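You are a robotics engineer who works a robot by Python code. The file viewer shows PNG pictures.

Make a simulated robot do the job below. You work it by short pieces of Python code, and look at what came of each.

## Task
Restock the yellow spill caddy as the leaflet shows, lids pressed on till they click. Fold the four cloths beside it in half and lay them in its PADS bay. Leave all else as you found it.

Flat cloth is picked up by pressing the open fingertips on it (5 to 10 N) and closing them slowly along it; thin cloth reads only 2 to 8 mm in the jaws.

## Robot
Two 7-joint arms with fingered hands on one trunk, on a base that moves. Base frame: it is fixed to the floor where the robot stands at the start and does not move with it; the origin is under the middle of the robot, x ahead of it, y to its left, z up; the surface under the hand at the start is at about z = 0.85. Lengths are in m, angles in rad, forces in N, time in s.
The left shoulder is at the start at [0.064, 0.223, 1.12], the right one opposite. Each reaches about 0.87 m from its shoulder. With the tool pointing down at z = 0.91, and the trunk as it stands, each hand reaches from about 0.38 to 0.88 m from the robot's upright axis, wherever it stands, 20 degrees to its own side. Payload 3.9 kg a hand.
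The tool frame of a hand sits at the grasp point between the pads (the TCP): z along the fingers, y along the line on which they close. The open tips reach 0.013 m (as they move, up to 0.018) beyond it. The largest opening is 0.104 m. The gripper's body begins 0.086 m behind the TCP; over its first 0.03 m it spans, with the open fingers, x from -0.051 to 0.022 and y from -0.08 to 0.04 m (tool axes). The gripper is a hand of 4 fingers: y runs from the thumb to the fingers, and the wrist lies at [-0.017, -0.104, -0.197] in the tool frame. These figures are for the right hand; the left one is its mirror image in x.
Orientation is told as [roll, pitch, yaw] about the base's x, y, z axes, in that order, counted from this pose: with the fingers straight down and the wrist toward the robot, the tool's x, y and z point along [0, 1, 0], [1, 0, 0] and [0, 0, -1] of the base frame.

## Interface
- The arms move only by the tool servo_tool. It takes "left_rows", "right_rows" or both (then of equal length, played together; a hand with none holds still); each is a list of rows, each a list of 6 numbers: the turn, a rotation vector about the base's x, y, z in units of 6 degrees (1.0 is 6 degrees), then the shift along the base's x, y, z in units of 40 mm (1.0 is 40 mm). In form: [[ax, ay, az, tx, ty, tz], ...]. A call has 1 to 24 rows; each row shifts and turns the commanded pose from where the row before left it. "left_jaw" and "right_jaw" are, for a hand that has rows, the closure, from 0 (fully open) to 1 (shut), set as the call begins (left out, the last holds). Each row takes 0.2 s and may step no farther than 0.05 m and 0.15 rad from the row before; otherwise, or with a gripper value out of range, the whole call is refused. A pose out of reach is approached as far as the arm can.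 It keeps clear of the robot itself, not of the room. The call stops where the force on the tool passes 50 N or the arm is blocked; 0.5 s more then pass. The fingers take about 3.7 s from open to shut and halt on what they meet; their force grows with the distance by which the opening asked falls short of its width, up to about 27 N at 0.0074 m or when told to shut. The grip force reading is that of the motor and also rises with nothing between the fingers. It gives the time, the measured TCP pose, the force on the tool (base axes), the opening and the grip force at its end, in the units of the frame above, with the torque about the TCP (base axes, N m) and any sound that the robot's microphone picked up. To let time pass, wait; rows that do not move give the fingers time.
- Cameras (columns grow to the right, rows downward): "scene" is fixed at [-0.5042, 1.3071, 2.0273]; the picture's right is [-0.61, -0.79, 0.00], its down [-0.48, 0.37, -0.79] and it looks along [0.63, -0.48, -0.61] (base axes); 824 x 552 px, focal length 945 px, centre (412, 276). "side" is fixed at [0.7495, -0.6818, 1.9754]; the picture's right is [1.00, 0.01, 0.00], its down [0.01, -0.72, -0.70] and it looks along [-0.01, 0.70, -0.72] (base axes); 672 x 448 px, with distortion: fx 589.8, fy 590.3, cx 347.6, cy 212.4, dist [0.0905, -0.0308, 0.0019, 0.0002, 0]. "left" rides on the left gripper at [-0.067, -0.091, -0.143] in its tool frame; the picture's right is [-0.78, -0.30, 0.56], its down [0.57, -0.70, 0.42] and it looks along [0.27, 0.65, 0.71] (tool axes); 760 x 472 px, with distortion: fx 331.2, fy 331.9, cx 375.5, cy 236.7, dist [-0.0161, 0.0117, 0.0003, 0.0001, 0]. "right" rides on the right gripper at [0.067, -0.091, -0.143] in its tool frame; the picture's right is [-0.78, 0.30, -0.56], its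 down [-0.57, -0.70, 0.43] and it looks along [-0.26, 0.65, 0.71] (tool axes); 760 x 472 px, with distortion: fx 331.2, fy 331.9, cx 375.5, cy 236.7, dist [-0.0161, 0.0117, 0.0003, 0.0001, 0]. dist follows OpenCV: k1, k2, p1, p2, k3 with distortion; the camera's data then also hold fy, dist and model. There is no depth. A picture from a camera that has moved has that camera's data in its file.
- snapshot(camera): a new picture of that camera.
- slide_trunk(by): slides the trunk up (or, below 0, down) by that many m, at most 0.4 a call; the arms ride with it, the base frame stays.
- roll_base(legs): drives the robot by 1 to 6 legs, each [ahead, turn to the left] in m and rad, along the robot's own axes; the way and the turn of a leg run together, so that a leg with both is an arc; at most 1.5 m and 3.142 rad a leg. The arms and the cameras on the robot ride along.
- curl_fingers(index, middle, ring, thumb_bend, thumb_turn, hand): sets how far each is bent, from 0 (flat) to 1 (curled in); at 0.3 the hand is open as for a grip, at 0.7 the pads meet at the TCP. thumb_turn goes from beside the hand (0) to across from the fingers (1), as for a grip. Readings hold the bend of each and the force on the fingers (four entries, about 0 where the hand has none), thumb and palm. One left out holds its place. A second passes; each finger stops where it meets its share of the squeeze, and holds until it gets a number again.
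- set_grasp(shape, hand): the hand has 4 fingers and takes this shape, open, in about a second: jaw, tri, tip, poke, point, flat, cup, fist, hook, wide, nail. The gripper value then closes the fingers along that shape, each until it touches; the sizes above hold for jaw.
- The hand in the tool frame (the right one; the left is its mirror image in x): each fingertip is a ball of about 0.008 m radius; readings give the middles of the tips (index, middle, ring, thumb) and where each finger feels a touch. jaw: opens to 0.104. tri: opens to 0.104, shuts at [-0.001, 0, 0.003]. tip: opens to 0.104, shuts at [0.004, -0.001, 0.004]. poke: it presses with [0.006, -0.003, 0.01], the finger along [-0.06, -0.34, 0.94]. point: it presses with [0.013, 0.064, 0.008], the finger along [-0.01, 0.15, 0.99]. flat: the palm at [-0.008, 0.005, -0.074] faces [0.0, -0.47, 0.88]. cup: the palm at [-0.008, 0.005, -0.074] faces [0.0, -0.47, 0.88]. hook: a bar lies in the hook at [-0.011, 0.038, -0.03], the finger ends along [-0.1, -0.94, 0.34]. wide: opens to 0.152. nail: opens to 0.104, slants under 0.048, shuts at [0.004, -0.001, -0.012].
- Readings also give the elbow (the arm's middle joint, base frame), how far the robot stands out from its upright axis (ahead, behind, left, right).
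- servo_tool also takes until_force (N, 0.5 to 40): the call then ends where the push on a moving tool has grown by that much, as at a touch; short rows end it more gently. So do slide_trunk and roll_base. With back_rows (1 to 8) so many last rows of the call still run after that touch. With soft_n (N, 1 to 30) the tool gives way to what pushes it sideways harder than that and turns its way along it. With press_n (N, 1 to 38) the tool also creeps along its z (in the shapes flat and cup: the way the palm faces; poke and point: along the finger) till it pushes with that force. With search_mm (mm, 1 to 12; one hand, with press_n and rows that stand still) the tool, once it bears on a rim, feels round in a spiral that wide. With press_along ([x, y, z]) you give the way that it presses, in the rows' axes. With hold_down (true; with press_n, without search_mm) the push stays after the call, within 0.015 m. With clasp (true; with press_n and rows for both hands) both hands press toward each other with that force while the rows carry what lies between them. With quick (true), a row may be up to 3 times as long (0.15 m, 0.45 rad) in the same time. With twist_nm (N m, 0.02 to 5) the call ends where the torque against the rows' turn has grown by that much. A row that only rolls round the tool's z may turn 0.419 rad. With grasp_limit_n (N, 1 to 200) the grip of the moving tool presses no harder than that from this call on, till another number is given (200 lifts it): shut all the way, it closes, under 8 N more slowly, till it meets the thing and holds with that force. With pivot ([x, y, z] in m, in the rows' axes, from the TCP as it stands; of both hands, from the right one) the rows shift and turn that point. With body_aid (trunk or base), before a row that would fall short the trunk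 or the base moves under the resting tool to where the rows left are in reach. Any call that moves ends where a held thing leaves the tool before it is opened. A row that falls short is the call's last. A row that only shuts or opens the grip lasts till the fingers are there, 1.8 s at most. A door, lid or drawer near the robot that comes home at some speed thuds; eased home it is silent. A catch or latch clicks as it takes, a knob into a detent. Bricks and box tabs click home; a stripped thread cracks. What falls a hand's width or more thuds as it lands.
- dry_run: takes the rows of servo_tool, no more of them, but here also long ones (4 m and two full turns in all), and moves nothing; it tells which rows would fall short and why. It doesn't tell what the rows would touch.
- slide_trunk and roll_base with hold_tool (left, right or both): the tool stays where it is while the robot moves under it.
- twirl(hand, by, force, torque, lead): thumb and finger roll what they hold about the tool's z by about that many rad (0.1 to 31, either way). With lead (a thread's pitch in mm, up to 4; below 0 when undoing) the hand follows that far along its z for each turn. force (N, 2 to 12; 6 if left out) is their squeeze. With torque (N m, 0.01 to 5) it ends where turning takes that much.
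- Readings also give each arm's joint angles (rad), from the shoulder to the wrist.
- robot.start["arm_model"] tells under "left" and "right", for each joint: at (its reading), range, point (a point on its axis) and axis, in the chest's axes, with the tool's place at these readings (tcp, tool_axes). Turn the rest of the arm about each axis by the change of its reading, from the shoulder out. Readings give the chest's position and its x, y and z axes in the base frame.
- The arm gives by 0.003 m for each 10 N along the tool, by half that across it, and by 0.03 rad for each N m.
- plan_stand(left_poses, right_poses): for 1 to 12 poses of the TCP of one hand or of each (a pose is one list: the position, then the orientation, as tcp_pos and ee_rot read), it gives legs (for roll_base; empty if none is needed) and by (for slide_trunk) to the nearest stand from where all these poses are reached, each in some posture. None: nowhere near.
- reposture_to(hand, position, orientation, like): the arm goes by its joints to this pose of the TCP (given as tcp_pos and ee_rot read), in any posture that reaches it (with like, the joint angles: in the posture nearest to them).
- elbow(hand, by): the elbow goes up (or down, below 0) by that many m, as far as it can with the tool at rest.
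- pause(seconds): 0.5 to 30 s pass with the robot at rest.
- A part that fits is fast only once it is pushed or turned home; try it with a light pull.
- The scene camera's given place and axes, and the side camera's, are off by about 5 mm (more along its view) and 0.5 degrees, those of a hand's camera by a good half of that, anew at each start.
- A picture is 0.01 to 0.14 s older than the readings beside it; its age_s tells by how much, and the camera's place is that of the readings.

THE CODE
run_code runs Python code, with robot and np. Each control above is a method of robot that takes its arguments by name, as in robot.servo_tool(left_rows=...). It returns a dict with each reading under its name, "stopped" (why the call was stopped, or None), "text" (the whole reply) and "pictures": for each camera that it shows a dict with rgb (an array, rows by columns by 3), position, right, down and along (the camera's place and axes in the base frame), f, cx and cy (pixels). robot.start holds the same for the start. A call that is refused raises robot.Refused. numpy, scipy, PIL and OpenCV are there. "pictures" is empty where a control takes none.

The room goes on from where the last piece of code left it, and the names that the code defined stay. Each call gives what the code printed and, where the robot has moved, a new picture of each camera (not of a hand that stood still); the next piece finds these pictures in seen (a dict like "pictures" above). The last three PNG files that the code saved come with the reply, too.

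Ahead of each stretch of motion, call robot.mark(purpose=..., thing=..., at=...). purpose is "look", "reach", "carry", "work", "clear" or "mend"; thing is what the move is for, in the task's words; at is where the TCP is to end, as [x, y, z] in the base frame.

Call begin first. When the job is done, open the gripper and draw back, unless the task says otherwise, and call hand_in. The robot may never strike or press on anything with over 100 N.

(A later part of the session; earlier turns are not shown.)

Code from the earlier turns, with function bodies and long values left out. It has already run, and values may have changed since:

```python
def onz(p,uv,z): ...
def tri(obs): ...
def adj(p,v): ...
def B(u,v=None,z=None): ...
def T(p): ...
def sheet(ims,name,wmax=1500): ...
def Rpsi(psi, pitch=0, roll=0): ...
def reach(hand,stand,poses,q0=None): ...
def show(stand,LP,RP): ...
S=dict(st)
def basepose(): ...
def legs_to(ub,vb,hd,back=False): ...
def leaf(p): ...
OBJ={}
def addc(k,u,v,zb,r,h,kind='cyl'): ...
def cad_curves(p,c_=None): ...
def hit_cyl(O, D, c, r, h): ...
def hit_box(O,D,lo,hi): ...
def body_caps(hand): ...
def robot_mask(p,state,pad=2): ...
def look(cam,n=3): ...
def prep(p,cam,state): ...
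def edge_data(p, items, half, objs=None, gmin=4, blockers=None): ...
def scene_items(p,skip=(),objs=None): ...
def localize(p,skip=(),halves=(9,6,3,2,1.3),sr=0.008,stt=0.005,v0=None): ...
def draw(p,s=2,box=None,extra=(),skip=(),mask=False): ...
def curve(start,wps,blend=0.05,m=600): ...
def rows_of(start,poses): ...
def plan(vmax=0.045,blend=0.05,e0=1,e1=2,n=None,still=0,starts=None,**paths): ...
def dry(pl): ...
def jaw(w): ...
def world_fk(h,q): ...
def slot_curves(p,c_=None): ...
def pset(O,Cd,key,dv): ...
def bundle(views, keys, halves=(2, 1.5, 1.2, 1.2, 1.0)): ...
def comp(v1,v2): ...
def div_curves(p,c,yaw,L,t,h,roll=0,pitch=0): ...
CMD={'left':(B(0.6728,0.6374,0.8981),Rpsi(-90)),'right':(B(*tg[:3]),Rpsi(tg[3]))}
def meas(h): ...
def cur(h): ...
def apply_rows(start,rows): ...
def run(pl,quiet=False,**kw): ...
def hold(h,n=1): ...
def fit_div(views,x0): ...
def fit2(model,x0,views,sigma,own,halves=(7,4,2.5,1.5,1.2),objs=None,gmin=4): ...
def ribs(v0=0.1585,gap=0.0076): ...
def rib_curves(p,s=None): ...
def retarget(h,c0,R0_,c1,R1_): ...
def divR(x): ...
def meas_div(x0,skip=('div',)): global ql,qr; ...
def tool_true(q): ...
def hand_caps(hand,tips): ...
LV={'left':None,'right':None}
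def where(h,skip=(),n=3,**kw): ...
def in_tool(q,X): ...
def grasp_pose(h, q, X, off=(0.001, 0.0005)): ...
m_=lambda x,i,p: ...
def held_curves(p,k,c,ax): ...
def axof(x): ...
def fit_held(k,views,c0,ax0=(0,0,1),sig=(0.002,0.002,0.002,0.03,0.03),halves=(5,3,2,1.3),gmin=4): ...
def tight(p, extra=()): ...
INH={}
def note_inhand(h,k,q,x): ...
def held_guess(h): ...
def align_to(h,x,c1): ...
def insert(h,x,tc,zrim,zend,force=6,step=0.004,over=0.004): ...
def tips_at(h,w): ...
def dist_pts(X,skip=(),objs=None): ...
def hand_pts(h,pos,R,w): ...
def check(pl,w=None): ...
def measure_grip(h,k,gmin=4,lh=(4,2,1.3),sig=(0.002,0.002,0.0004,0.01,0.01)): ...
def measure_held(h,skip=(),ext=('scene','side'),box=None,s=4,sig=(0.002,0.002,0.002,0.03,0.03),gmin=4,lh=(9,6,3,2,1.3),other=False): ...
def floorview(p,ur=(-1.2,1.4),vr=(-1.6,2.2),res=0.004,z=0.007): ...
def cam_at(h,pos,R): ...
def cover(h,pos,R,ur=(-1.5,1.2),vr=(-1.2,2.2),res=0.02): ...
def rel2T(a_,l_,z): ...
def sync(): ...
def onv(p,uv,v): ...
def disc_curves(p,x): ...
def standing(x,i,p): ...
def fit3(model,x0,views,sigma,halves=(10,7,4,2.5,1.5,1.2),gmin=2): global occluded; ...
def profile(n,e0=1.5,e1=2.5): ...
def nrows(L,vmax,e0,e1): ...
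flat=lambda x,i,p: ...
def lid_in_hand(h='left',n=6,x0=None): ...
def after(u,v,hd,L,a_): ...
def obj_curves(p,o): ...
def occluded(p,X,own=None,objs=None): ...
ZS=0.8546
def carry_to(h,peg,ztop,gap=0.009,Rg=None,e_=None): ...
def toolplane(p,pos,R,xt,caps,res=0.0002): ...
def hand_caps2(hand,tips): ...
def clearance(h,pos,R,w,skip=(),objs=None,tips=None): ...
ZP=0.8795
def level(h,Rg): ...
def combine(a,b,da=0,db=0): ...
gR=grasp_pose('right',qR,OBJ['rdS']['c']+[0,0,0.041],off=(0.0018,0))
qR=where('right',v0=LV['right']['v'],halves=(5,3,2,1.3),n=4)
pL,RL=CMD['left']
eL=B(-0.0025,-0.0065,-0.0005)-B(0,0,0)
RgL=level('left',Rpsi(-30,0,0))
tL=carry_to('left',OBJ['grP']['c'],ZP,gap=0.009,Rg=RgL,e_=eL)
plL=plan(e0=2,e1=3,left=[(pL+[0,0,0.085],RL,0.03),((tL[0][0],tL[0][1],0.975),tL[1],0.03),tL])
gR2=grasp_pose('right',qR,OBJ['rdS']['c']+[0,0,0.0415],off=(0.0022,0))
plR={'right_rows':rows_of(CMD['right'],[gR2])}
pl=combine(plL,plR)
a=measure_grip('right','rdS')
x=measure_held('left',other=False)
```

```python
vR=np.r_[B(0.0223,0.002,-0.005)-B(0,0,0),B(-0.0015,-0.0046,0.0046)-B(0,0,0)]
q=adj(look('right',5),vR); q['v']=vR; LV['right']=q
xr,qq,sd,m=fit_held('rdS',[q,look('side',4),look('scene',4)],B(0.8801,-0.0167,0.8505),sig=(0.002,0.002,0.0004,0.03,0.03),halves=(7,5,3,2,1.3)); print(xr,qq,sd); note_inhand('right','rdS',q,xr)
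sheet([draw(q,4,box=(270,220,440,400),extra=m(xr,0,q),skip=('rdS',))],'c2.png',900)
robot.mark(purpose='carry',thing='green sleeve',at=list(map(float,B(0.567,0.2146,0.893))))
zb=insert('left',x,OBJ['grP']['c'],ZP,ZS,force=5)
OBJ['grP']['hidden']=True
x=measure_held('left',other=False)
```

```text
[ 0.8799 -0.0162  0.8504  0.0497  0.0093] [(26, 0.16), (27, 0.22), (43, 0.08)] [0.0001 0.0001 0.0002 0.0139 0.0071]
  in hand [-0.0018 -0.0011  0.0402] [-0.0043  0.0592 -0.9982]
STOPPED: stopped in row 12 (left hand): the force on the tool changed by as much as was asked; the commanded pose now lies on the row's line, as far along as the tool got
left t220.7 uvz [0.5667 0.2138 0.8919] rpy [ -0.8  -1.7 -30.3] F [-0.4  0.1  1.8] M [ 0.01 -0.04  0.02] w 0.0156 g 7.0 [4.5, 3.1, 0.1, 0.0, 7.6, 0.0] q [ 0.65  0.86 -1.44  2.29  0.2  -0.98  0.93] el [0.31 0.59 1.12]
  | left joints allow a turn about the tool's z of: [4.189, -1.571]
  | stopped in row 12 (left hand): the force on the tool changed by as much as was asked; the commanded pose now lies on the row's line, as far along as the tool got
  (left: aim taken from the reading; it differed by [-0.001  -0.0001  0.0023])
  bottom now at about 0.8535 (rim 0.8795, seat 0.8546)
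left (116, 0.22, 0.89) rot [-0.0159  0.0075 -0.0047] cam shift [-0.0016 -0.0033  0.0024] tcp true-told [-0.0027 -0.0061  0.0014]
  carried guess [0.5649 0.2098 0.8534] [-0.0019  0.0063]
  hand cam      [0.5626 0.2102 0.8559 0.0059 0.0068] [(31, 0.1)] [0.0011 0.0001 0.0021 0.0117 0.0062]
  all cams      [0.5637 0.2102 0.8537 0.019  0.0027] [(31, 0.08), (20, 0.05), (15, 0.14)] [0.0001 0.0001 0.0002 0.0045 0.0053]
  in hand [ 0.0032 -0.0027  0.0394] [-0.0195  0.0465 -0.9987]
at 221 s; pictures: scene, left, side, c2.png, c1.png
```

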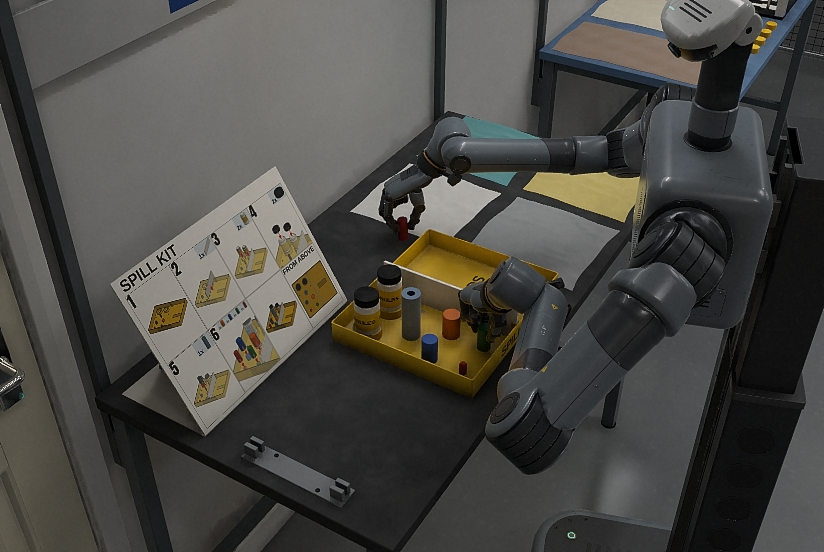

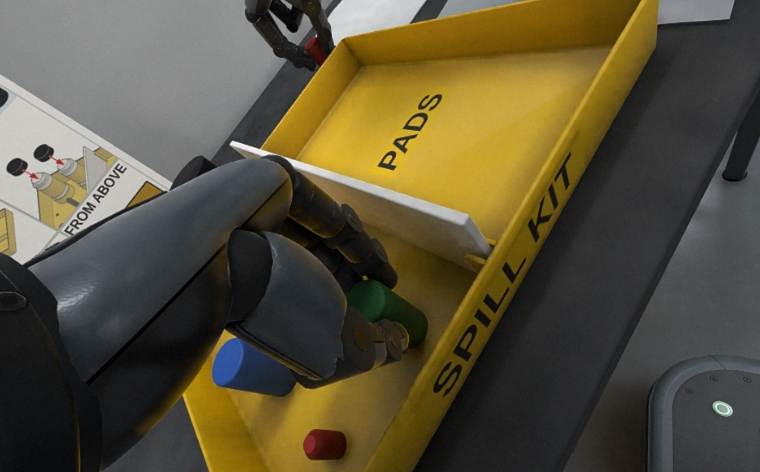

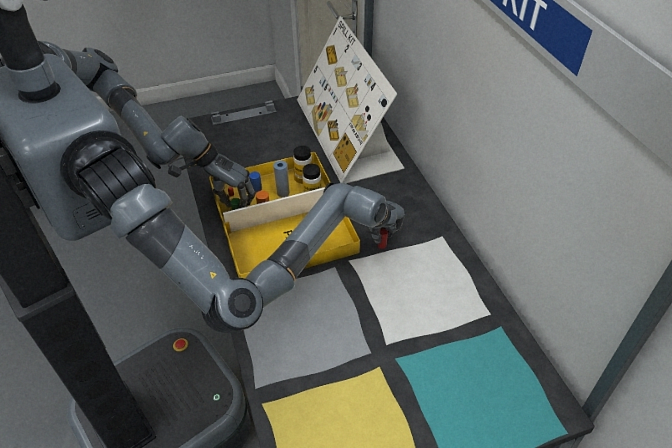

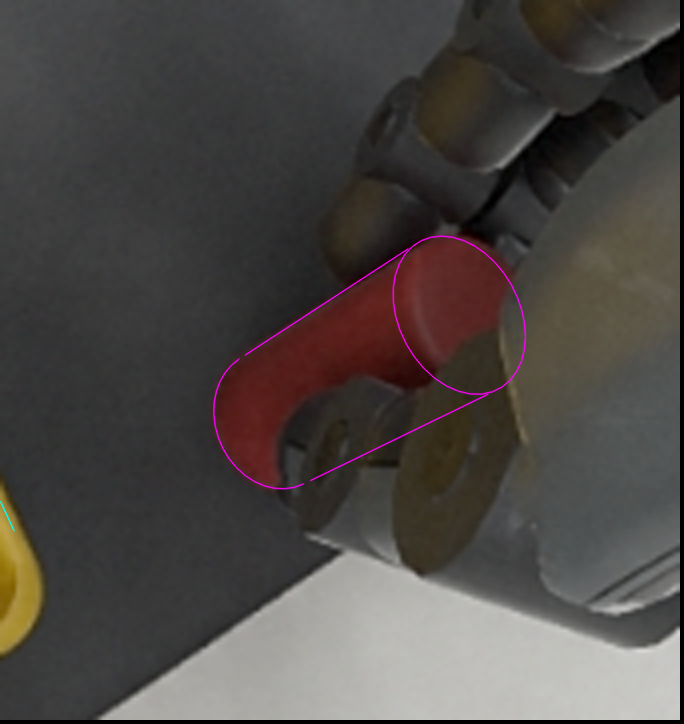

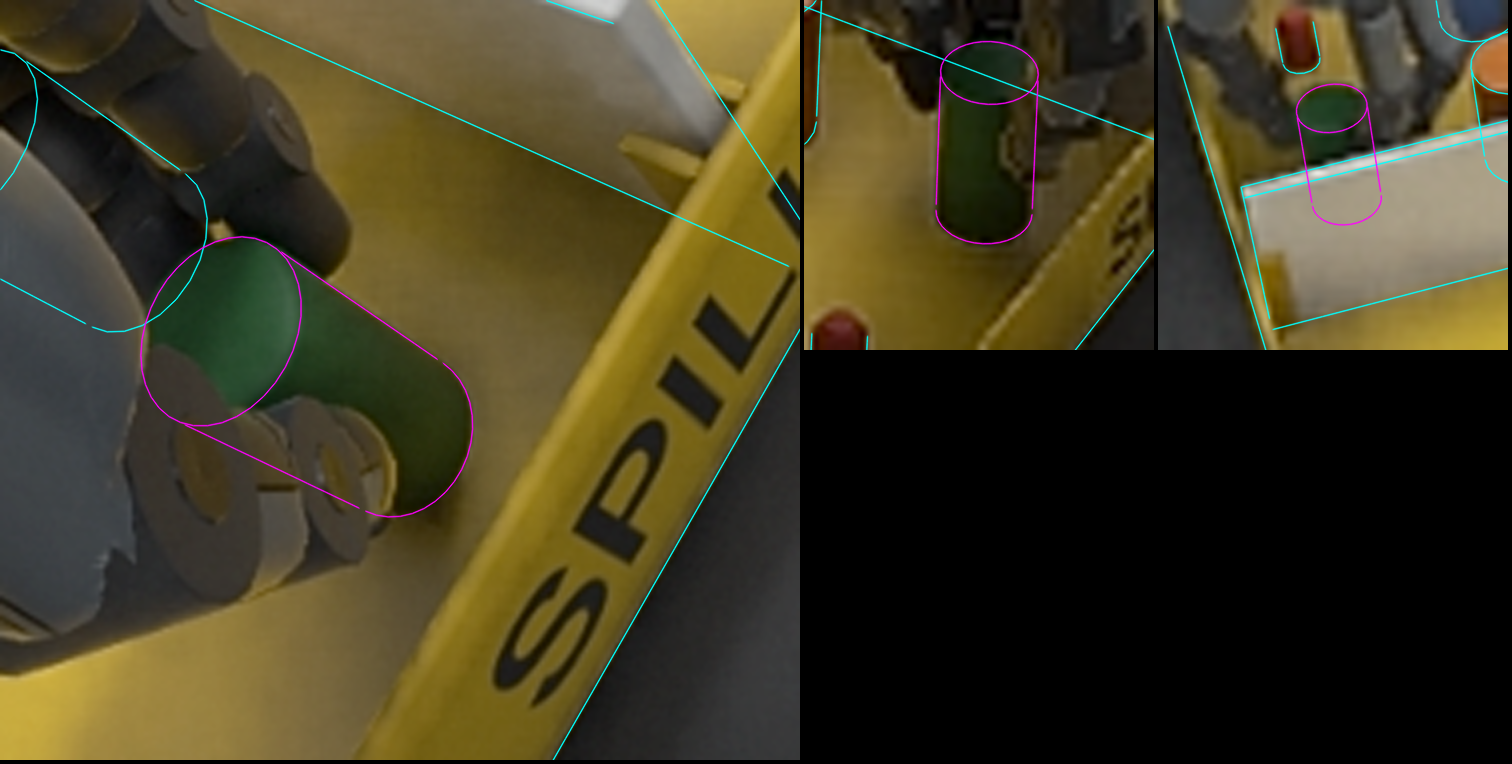

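```python
del INH['left']; OBJ['grS']['c']=B(0.5638,0.2102,ZS); OBJ['grS']['on']='grP'
pL,RL=CMD['left']; pR,RR=CMD['right']
INH['right']=('rdS',np.array([-0.0018,-0.0011,0.0408]),np.array([-0.01,0.07,-1])/np.linalg.norm([-0.01,0.07,-1]))
eR=B(-0.0015,0.0003,0.006)-B(0,0,0)
for psiR in (35,45):
    RgR=level('right',Rpsi(psiR,0,0))
    tR=carry_to('right',OBJ['rdP']['c'],ZP,gap=0.009,Rg=RgR,e_=eR); print(T(tR[0]))
    print([clearance('right',tR[0]+eR+[0,0,-dz],tR[1],w_,skip=('rdS','rdP')) for dz in (0.02,0.035) for w_ in (0.022,0.032)])
    tL=(B(0.65,0.40,0.985),Rpsi(-45,0,0))
    plL=plan(e0=2,left=[(pL+[0,0,0.09],RL,0.03),tL])
    plR=plan(e0=2,e1=3,right=[(pR+[0,0,0.105],RR,0.04),((tR[0][0],tR[0][1],0.99),tR[1],0.035),tR])
    pl=combine(plL,plR); check(pl,{'left':0.035}); dry(pl)
```

```text
[0.5629 0.291  0.9233]
[(17, 'wall'), (13, 'wall'), (9, 'wall'), (6, 'wall')]
   left 3:grS 20:grS 50 62 53 59 75 82 86 86 86 86 86 86 86 86
   right 34 49 79 88 86 82 64 51 52 35 38 56 75 53 36 27
   held 51 51 61 61 56 58 49 29 26 33 39 52 54 36 15:rdP 5:rdP
   hh 240 240 239 223 206 199 201 183 154 118 88 70 69 74 73 75
DRY {'left_rows': 16, 'right_rows': 16} every row is in reach
left fingertips at the last pose, as now bent (base frame): [[0.476, 0.591, 0.98], [0.485, 0.608, 0.981], [0.475, 0.633, 1.049], [0.448, 0.612, 0.982]]
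right fingertips at the last pose, as now bent (base frame): [[0.425, 0.487, 0.921], [0.441, 0.476, 0.921], [0.443, 0.447, 0.988], [0.414, 0.456, 0.919]]
[0.5628 0.2906 0.9233]
[(19, 'wall'), (16, 'wall'), (11, 'wall'), (9, 'wall')]
   left 3:grS 20:grS 50 62 53 59 75 82 86 86 86 86 86 86 86 86
   right 34 49 79 88 86 81 63 51 51 36 37 57 75 53 37 29
   held 51 51 61 61 56 58 49 29 26 33 39 52 54 36 15:rdP 5:rdP
   hh 240 240 239 224 210 204 206 181 151 115 86 70 70 73 74 76
DRY {'left_rows': 16, 'right_rows': 16} every row is in reach
left fingertips at the last pose, as now bent (base frame): [[0.476, 0.591, 0.98], [0.485, 0.608, 0.981], [0.475, 0.633, 1.049], [0.448, 0.612, 0.982]]
right fingertips at the last pose, as now bent (base frame): [[0.422, 0.486, 0.921], [0.44, 0.478, 0.921], [0.447, 0.45, 0.988], [0.417, 0.454, 0.919]]
at 221 s; pictures: scene, side
```

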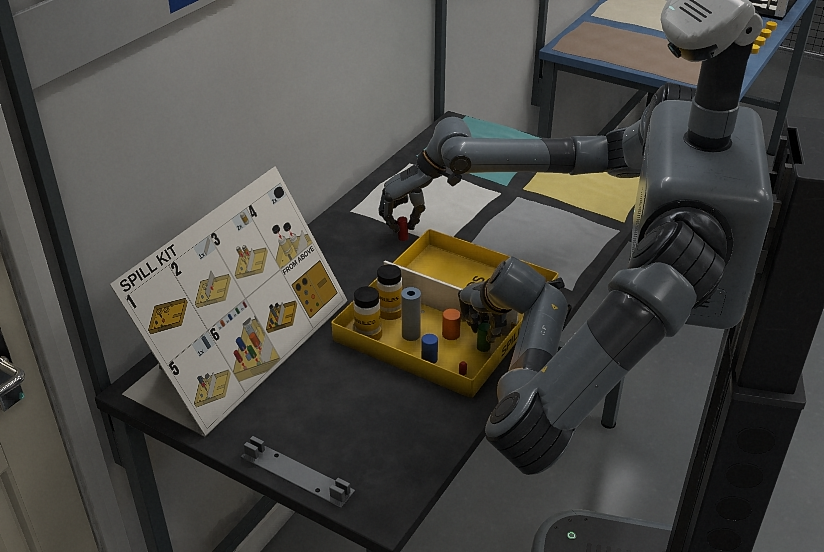

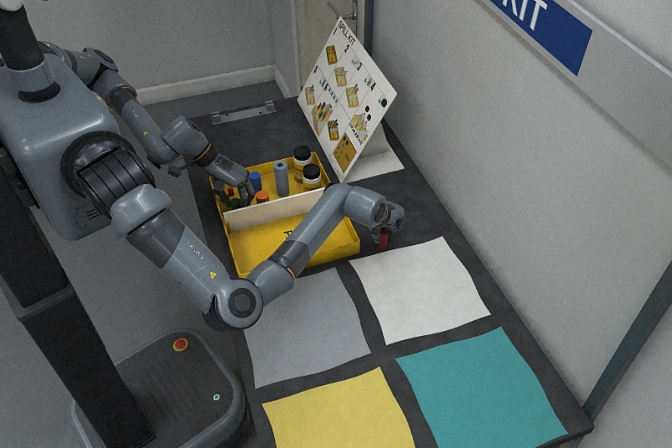

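```python
robot.mark(purpose='clear',thing='green sleeve',at=list(map(float,tL[0])))
r=run(hold('left',1),left_jaw=jaw(0.035))
robot.mark(purpose='carry',thing='red sleeve',at=list(map(float,tR[0])))
r=run(pl)
x=measure_held('right',other=True)
```

```text
left t222.2 uvz [0.5669 0.2138 0.8914] rpy [ -0.9  -1.8 -30.3] F [-0.2 -0.2  0.2] M [ 0.02 -0.03  0.02] w 0.0354 g 0.0 [0.0, 0.0, 0.1, 0.1, 0.0, 0.0] q [ 0.65  0.86 -1.44  2.29  0.2  -0.98  0.93] el [0.31 0.59 1.12]
  | left joints allow a turn about the tool's z of: [4.189, -1.571]
STOPPED: stopped in row 6 (right hand): the held thing left the tool; the commanded pose is now the measured one
left t223.7 uvz [0.613  0.3192 0.9838] rpy [ -0.4  -0.7 -38.3] F [-0.4 -0.2  0.6] M [ 0.06 -0.04  0.03] w 0.0357 g 0.0 [0.0, 0.0, 0.0, 0.0, 0.0, 0.1] q [ 0.89  1.24 -1.23  2.38  0.91 -0.79  0.5 ] el [0.29 0.64 1.23]
right t223.7 uvz [0.7964 0.0683 0.9912] rpy [-0.6 -1.2 37.7] F [ 0.2 -0.2 -0.6] M [0.07 0.02 0.02] w 0.003 g 0.1 [0.1, 0.0, 0.0, 0.0, 0.1, 0.0] q [ 0.14  0.87 -0.26  2.18  0.7  -1.26  0.36] el [ 0.48 -0.24  1.08]
  | left joints allow a turn about the tool's z of: [3.665, -2.269]
  | right joints allow a turn about the tool's z of: [1.745, -3.665]
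  | heard: thud
  | stopped in row 6 (right hand): the held thing left the tool; the commanded pose is now the measured one
  (left: aim taken from the reading; it differed by [-0.037  -0.0808 -0.0012])
  (right: aim taken from the reading; it differed by [ 0.2336 -0.2222  0.0679])
right (309, 0.36, 0.73) rot [ 0.0117  0.0011 -0.0071] cam shift [-0.0003 -0.002   0.0037] tcp true-told [-0.0004 -0.0012  0.0036]
  carried guess [0.797  0.0657 0.954 ] [0.0399 0.0179]
  hand cam      [0.7961 0.0648 0.9536 0.0405 0.017 ] [(6, 0.27)] [0.0011 0.0007 0.002  0.03   0.03  ]
left (434, 0.29, 0.73) rot [-0.0156  0.003  -0.0017] cam shift [-0.0023 -0.0035 -0.0009] tcp true-told [-0.0027 -0.006  -0.0012]
  all cams      [ 0.7963  0.0681  0.9542 -0.0342  0.0017] [(5, 0.15), (7, 0.7), (11, 0.3), (10, 0.38)] [0.0003 0.0006 0.0004 0.0299 0.0333]
  in hand [ 0.0006 -0.0003  0.0406] [ 0.0222  0.0011 -0.9998]
at 224 s; pictures: scene, right, left, side, c1.png
```

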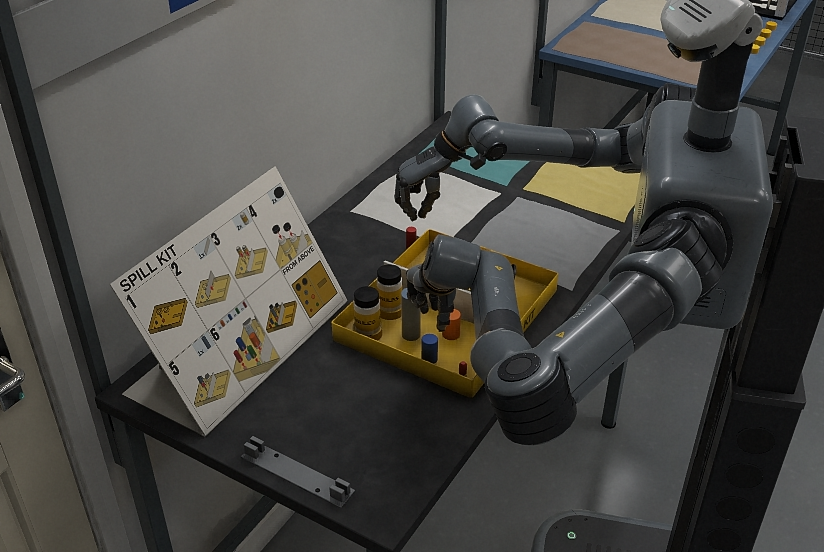

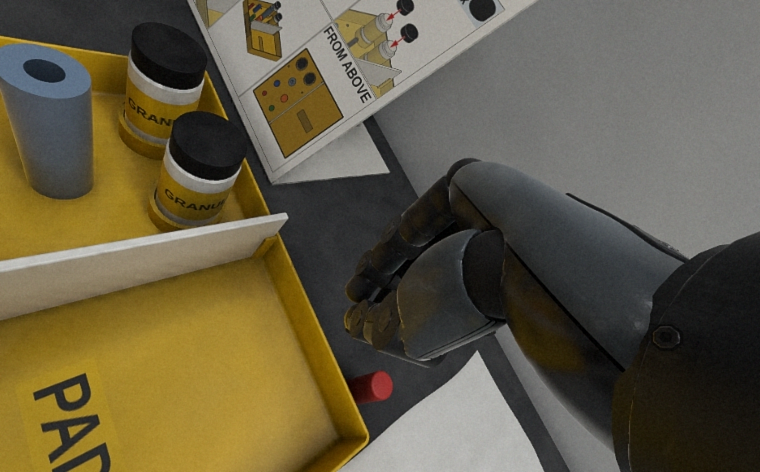

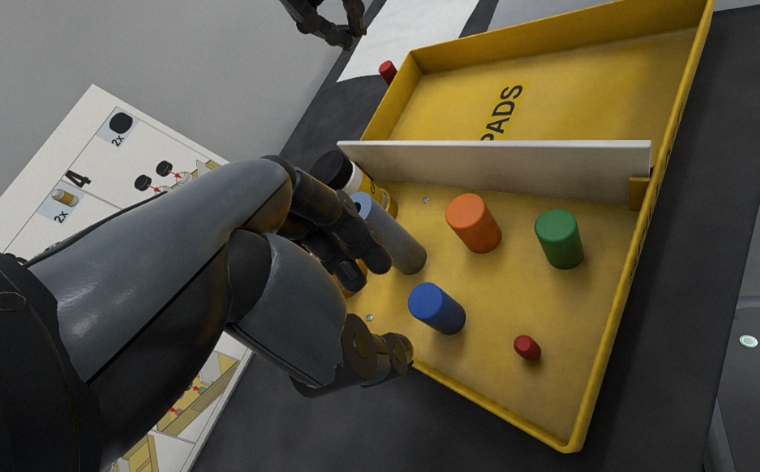

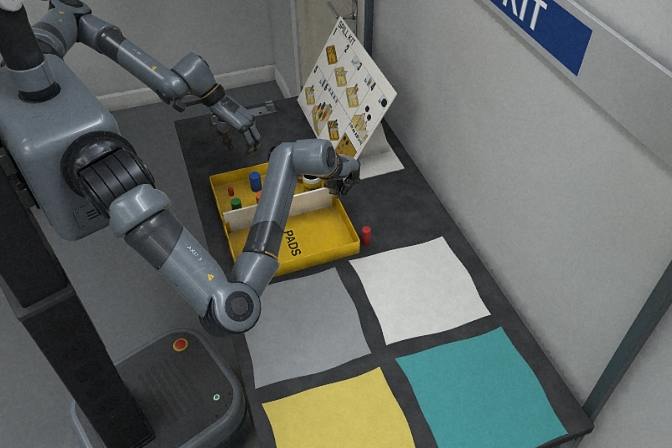

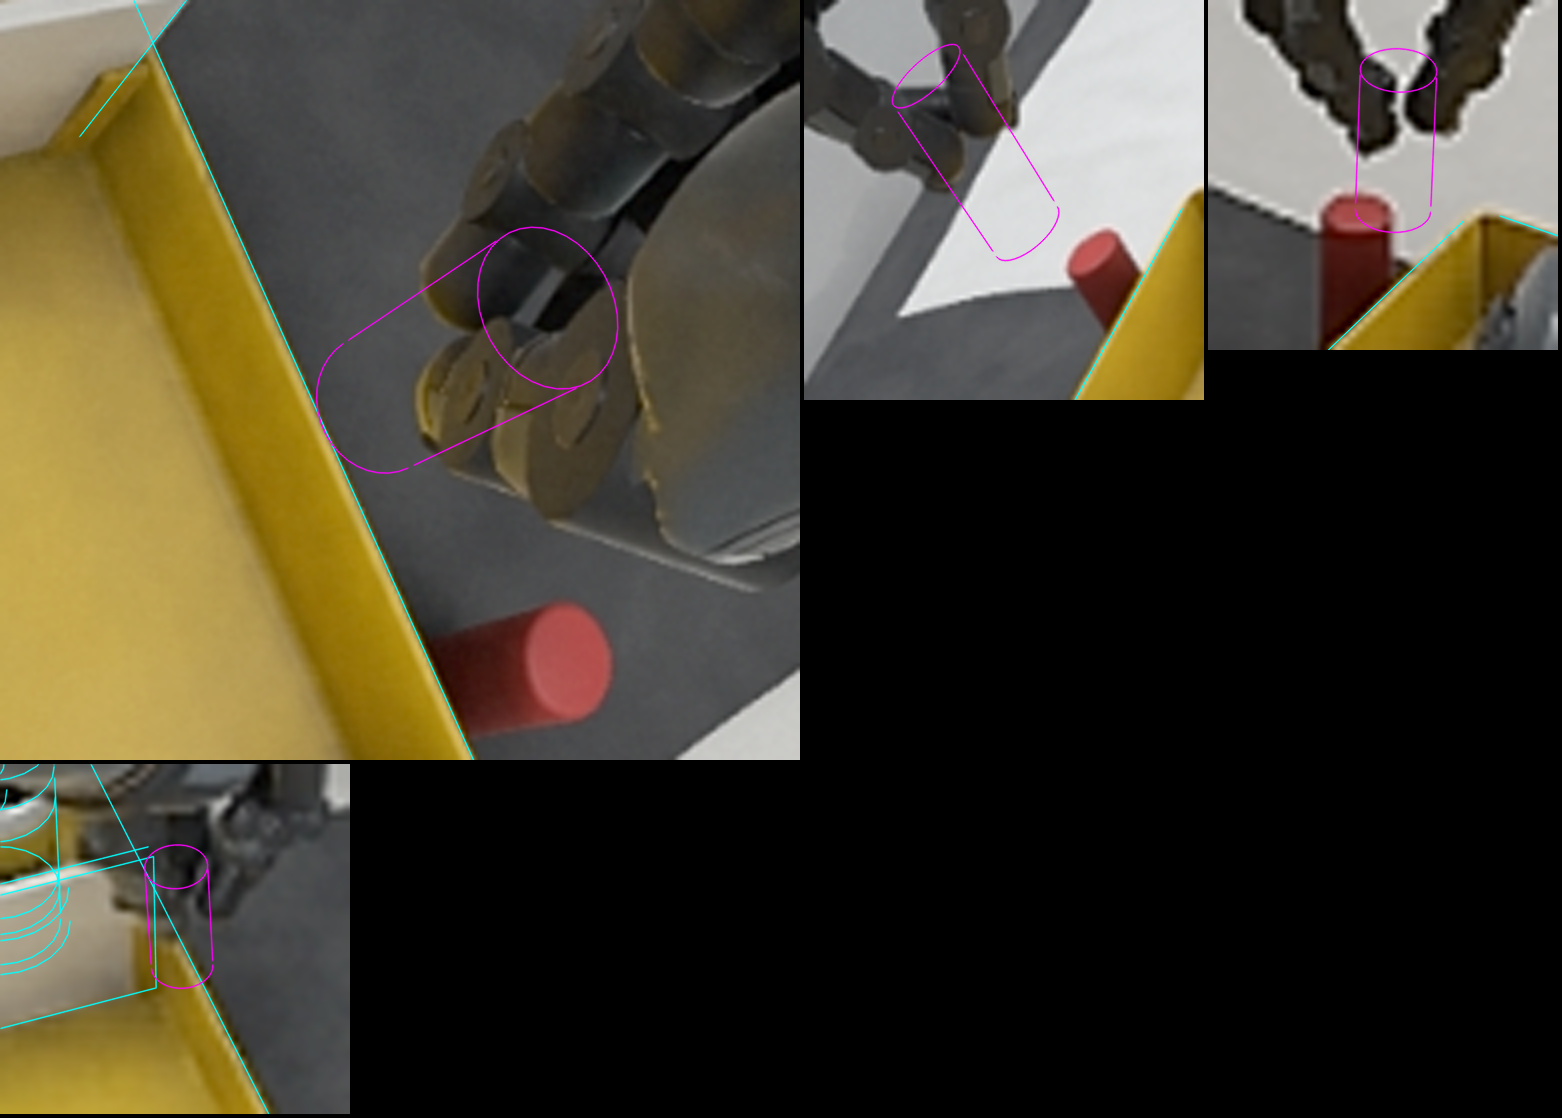

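```python
del INH['right']
qR=LV['right']; qL=LV['left']; E=[look('scene',4),look('side',4)]
top=tri([qR,E[0],E[1],qL],[(382,385),(411,229),(367,228.5),(386,66)]) if False else None
print(T(onz(qR,(382,385),0.899)),T(onz(E[0],(411.5,229),0.899)),T(onz(E[1],(367,228.5),0.899)))
```

```text
[0.8461 0.0071 0.899 ] [0.8445 0.0057 0.899 ] [0.8487 0.0069 0.899 ]
at 224 s; pictures: none, as the robot has not moved
```

```python
OBJ['rdS']['c']=B(0.8461,0.0068,0.8505)
xr,qq,sd,m=fit_held('rdS',[qR,qL]+E,OBJ['rdS']['c'],sig=(0.003,0.003,0.0003,0.005,0.005)); print(xr,qq,sd)
OBJ['rdS']['c']=B(xr[0],xr[1],0.8505)
sheet([draw(qR,8,box=(335,355,415,425)),draw(qL,8,box=(360,45,420,105)),draw(E[0],10,box=(395,215,430,260)),draw(E[1],10,box=(350,215,385,260))],'c1.png',1900)
for d_ in (0.036,0.031):
  for psi in (60,70,80,90,100):
    R_=Rpsi(psi,0,0); p_=OBJ['rdS']['c']+[0,0,d_]-R_@[-0.001,0,0]
    print('pick',d_,psi,[clearance('right',p_,R_,w_,skip=('rdS',)) for w_ in (0.016,0.036)], reach('right',basepose(),[(*T(p_),psi)]) if False else '')
  for psi in (0,20,35,45,60,75,90):
    R_=Rpsi(psi,0,0); p_=np.r_[OBJ['rdP']['c'][:2],ZS+d_]-R_@[-0.001,0,0]
    print('place',d_,psi,[clearance('right',p_,R_,w_,skip=('rdS','rdP')) for w_ in (0.016,0.028)])
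print(S['right_fingertips'],S['left_fingertips'])
```

```text
[ 0.8458  0.0075  0.8505  0.0114 -0.0073] [(52, 0.23), (51, 0.23), (61, 0.19), (87, 0.33)] [0.0003 0.0002 0.0002 0.0057 0.0041]
pick 0.036 60 [(3, 'wall'), (0, 'wall')] 
pick 0.036 70 [(7, 'wall'), (5, 'wall')] 
pick 0.036 80 [(11, 'wall'), (10, 'wall')] 
pick 0.036 90 [(8, 'wall'), (8, 'wall')] 
pick 0.036 100 [(3, 'wall'), (1, 'wall')] 
place 0.036 0 [(8, 'wall'), (5, 'wall')]
place 0.036 20 [(9, 'wall'), (6, 'wall')]
place 0.036 35 [(11, 'wall'), (9, 'wall')]
place 0.036 45 [(10, 'wall'), (7, 'wall')]
place 0.036 60 [(7, 'wall'), (4, 'wall')]
place 0.036 75 [(6, 'wall'), (3, 'wall')]
place 0.036 90 [(7, 'wall'), (4, 'wall')]
pick 0.031 60 [(2, 'wall'), (-2, 'wall')] 
pick 0.031 70 [(6, 'wall'), (4, 'wall')] 
pick 0.031 80 [(10, 'wall'), (10, 'wall')] 
pick 0.031 90 [(8, 'wall'), (7, 'wall')] 
pick 0.031 100 [(2, 'wall'), (1, 'wall')] 
place 0.031 0 [(5, 'wall'), (2, 'wall')]
place 0.031 20 [(7, 'wall'), (3, 'wall')]
place 0.031 35 [(10, 'wall'), (6, 'wall')]
place 0.031 45 [(8, 'wall'), (6, 'wall')]
place 0.031 60 [(5, 'wall'), (2, 'wall')]
place 0.031 75 [(4, 'wall'), (1, 'wall')]
place 0.031 90 [(4, 'wall'), (2, 'wall')]
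[[0.0068, 0.0084, 0.0045], [-0.0103, 0.0068, 0.0039], [-0.0302, -0.0072, -0.0545], [-0.0003, -0.0123, 0.0025]] [[-0.0084, 0.0252, 0.0044], [0.0111, 0.0262, 0.0035], [0.0301, -0.0076, -0.0544], [-0.0005, -0.0269, 0.0032]]
at 224 s; pictures: c1.png
```

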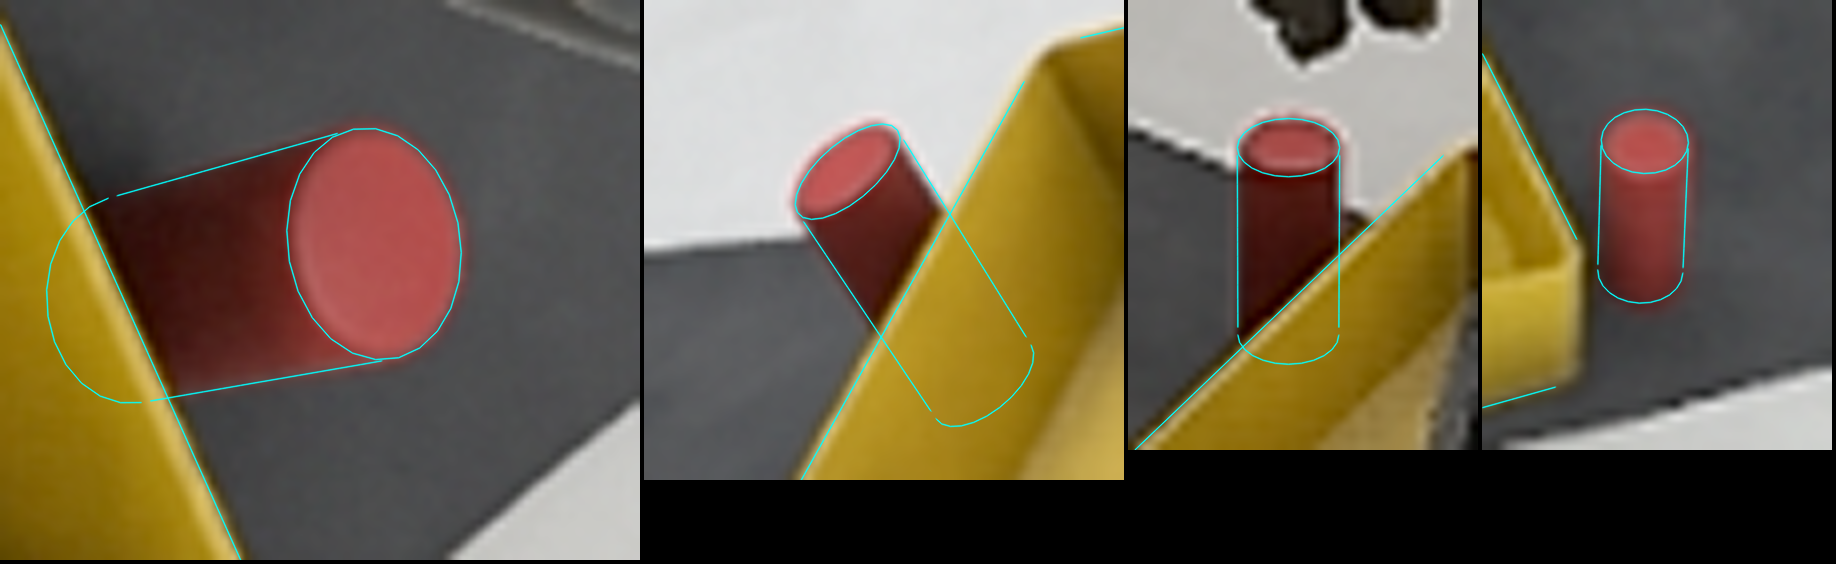

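```python
R80=Rpsi(80,0,0); eR=B(-0.001,-0.002,0.004)-B(0,0,0)
aR=(OBJ['rdS']['c']+[0,0,0.080]-eR,R80)
plR=plan(vmax=0.03,right=[(aR[0]+[0,0,0.04],R80,0.03),aR])
plL=plan(vmax=0.03,left=[tL])
pl=combine(plL,plR); check(pl,{'left':0.035,'right':0.038}); d=dry(pl)
full=plan(vmax=0.03,right=[(aR[0]+[0,0,0.04],R80,0.03),(aR[0]-[0,0,0.048],R80)]); d=dry(full)
```

```text
left 61 70 80 84 86 86 86 86 86 86 86
   right 83 81 78 75 72 67 63 60 47 29 20:rdS
   hh 222 259 279 294 305 312 318 325 333 335 337
DRY {'left_rows': 11, 'right_rows': 11} every row is in reach
left fingertips at the last pose, as now bent (base frame): [[0.486, 0.585, 0.981], [0.495, 0.603, 0.981], [0.473, 0.634, 1.039], [0.443, 0.615, 0.982]]
right fingertips at the last pose, as now bent (base frame): [[0.781, 0.312, 0.923], [0.799, 0.314, 0.923], [0.82, 0.306, 0.981], [0.791, 0.299, 0.924]]
DRY {'right_rows': 13} every row is in reach
right fingertips at the last pose, as now bent (base frame): [[0.781, 0.312, 0.875], [0.799, 0.315, 0.875], [0.82, 0.307, 0.933], [0.791, 0.299, 0.876]]
at 224 s; pictures: scene, side
```

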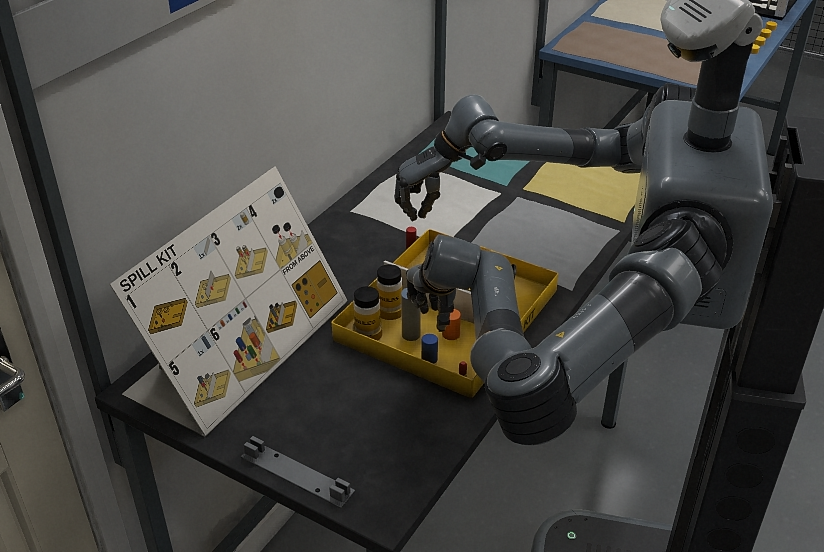

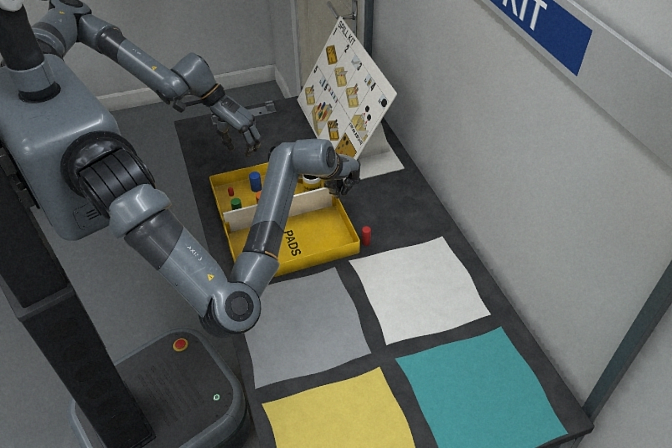

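```python
robot.mark(purpose='mend',thing='red sleeve',at=list(map(float,aR[0]-[0,0,0.048])))
r=run(pl,right_jaw=jaw(0.038))
qR=where('right',v0=LV['right']['v'],halves=(9,6,3,2,1.3),n=4); print('red in tool',in_tool(qR,OBJ['rdS']['c']))
sheet([draw(qR,2)],'c1.png',1600)
```

```text
left t226.6 uvz [0.6502 0.3992 0.9852] rpy [ -0.1   0.  -45. ] F [-0.3 -0.1  0. ] M [ 0.   -0.04  0.02] w 0.0357 g 0.1 [0.1, 0.0, 0.0, 0.1, 0.1, 0.1] q [ 0.99  1.32 -1.21  2.18  1.41 -0.71 -0.04] el [0.29 0.65 1.26]
right t226.6 uvz [0.8465 0.009  0.9264] rpy [ 0.1  0.  79.9] F [ 0.1 -0.  -0.4] M [0.03 0.03 0.01] w 0.0363 g 0.0 [0.0, 0.0, 0.0, 0.0, 0.0, 0.1] q [ 0.32  0.93 -0.24  1.66  1.44 -1.26 -0.79] el [ 0.52 -0.24  1.11]
  | left joints allow a turn about the tool's z of: [3.142, -2.618]
  | right joints allow a turn about the tool's z of: [4.363, -2.443]
right (213, 0.37, 0.69) rot [-0.0005 -0.0014 -0.0103] cam shift [-0.0023  0.0007  0.0027] tcp true-told [-0.0013 -0.0002  0.0028]
red in tool [-0.0008 -0.0011  0.0787]
at 227 s; pictures: scene, right, left, side, c1.png
```

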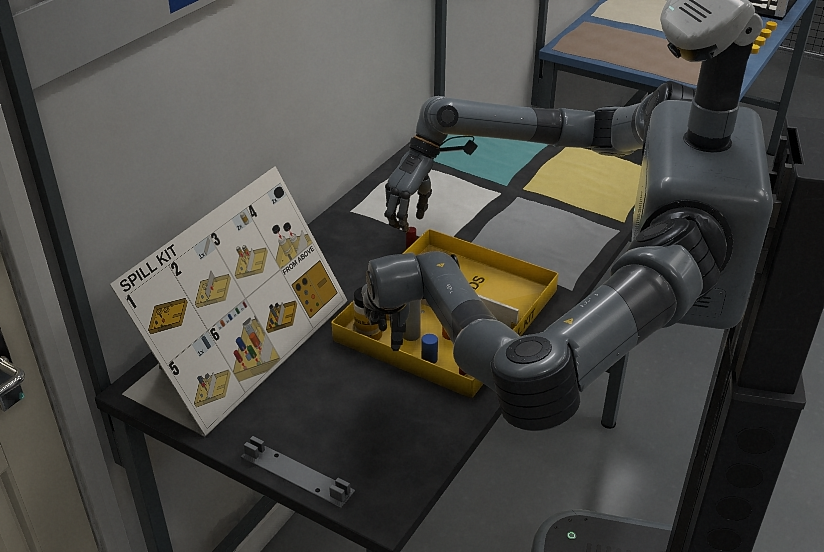

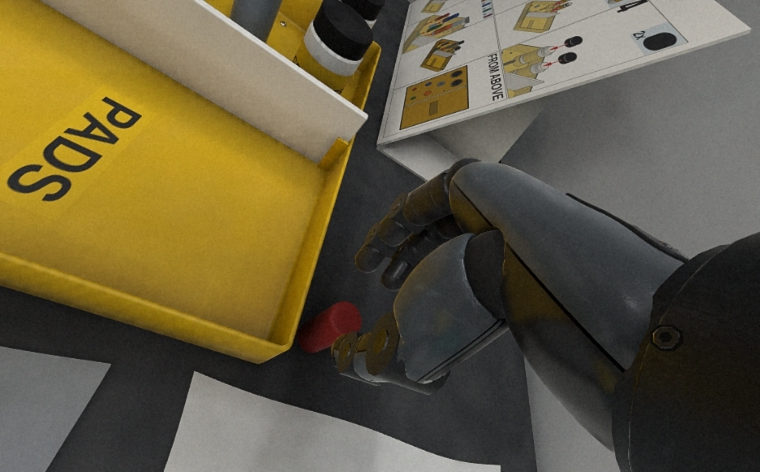

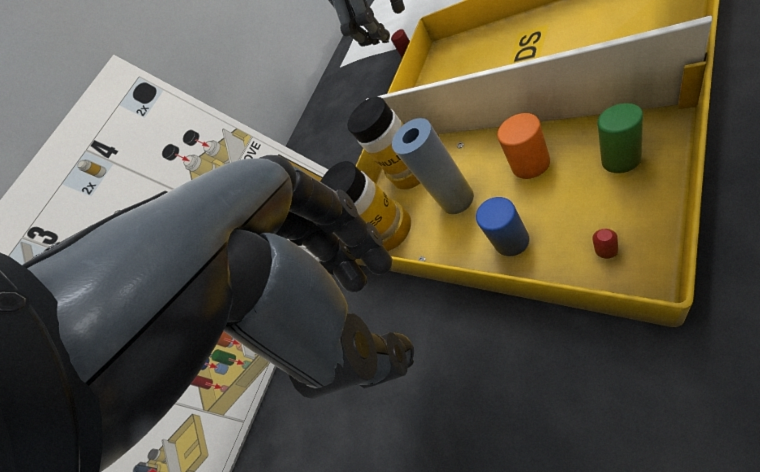

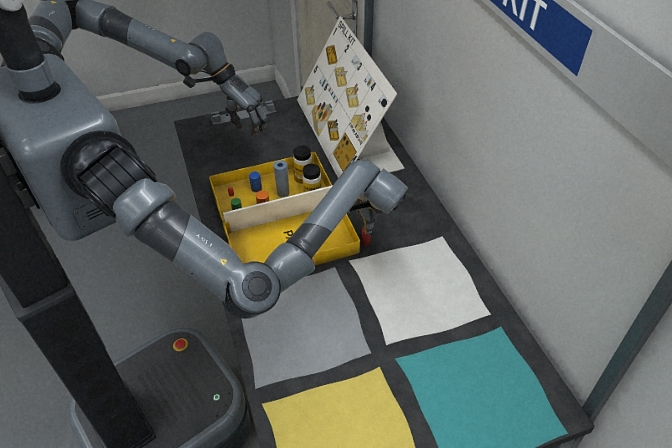

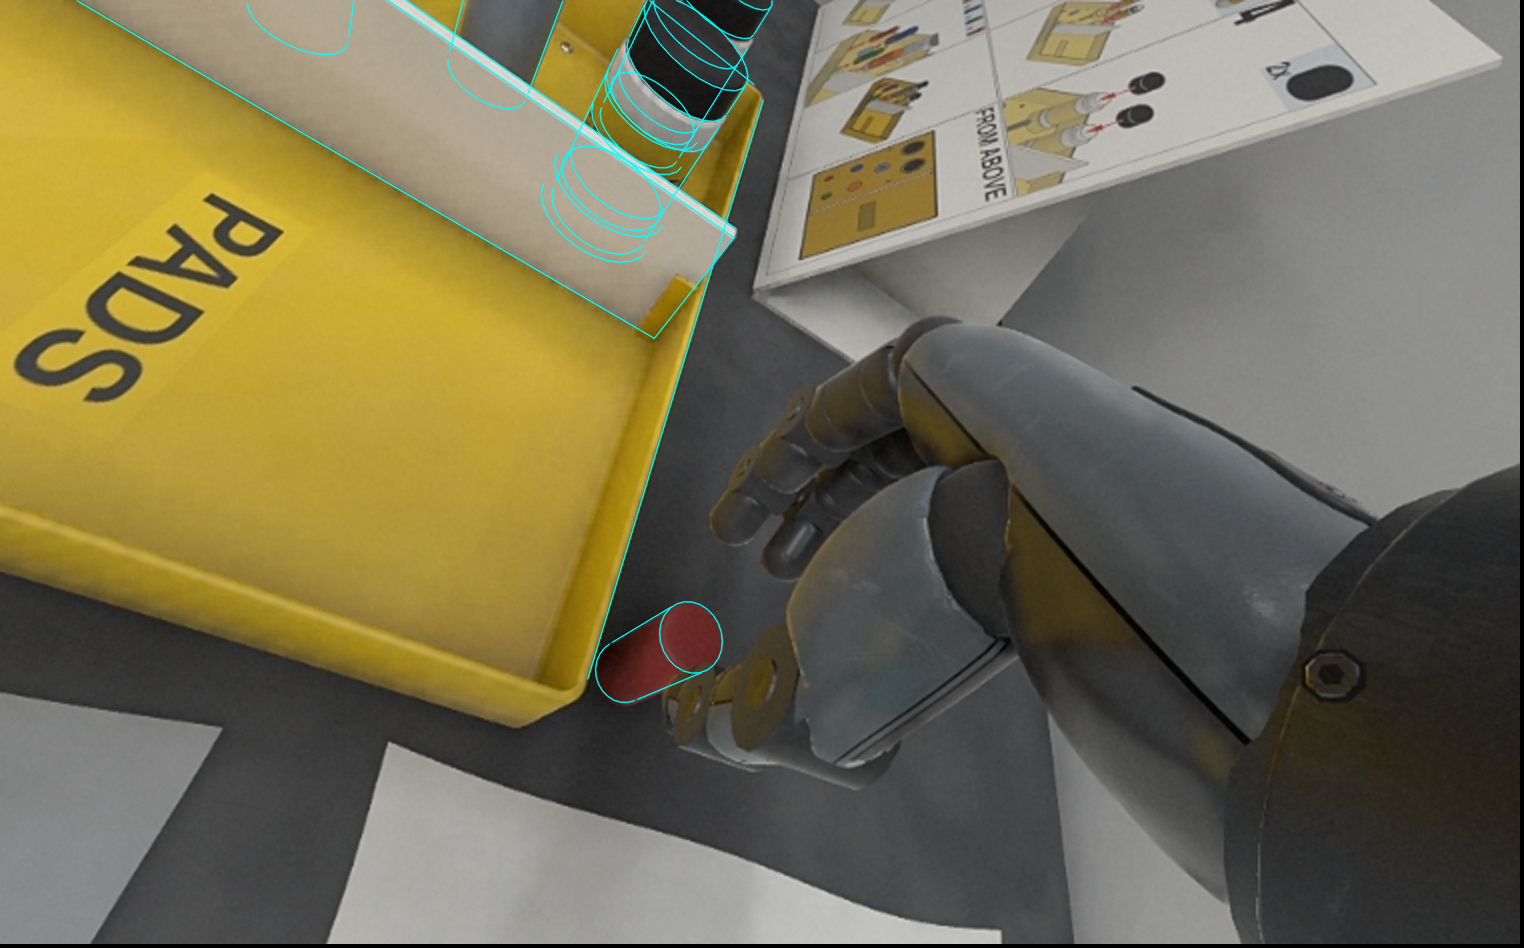

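```python
xr,qq,sd,m=fit_held('rdS',[qR],OBJ['rdS']['c'],sig=(0.003,0.003,0.0003,0.003,0.003),gmin=3); print(xr,qq,sd, in_tool(qR,B(*xr[:3])))
gR=grasp_pose('right',qR,B(*xr[:3])+[0,0,0.033],off=(-0.0005,-0.0005)); print(T(gR[0]), T(gR[0]-CMD['right'][0]))
pl=plan(vmax=0.013,right=[(gR[0]+[0,0,0.028],gR[1],0.008),gR]); check(pl,{'right':0.037})
r=run(pl)
q=adj(look('right',5),qR['v']); q['v']=qR['v']
xr2,qq,sd,m=fit_held('rdS',[q],B(*xr[:3]),sig=(0.003,0.003,0.0003,0.003,0.003),gmin=3); print(xr2,qq,sd, in_tool(q,B(*xr2[:3])))
sheet([draw(q,5,box=(270,220,440,400),extra=m(xr2,0,q),skip=('rdS',))],'c1.png',900)
```

```text
[ 0.8451  0.0057  0.8525 -0.0023  0.0154] [(63, 0.15)] [0.0003 0.0003 0.0009 0.0032 0.0054] [-0.0004 -0.003   0.0767]
[0.8472 0.0069 0.8828] [ 0.0005 -0.0026 -0.0437]
   right 15:rdS 8:rdS 7:rdS 7:rdS 7:rdS
   hh 339 343 345 346 347
right t228.0 uvz [0.847  0.0054 0.8826] rpy [ 0.1  0.  79.9] F [ 0.1 -0.1 -0.6] M [ 0.06  0.01 -0.01] w 0.0363 g 0.1 [0.0, 0.1, 0.0, 0.0, 0.0, 0.0] q [ 0.31  0.88 -0.28  1.57  1.41 -1.21 -0.87] el [ 0.52 -0.23  1.1 ]
  | right joints allow a turn about the tool's z of: [4.189, -2.443]
[0.8448 0.0058 0.8526 0.0022 0.0099] [(30, 0.12)] [0.0002 0.0002 0.0004 0.0037 0.0037] [0.0009 0.0005 0.0327]
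at 228 s; pictures: scene, right, side, c1.png
```

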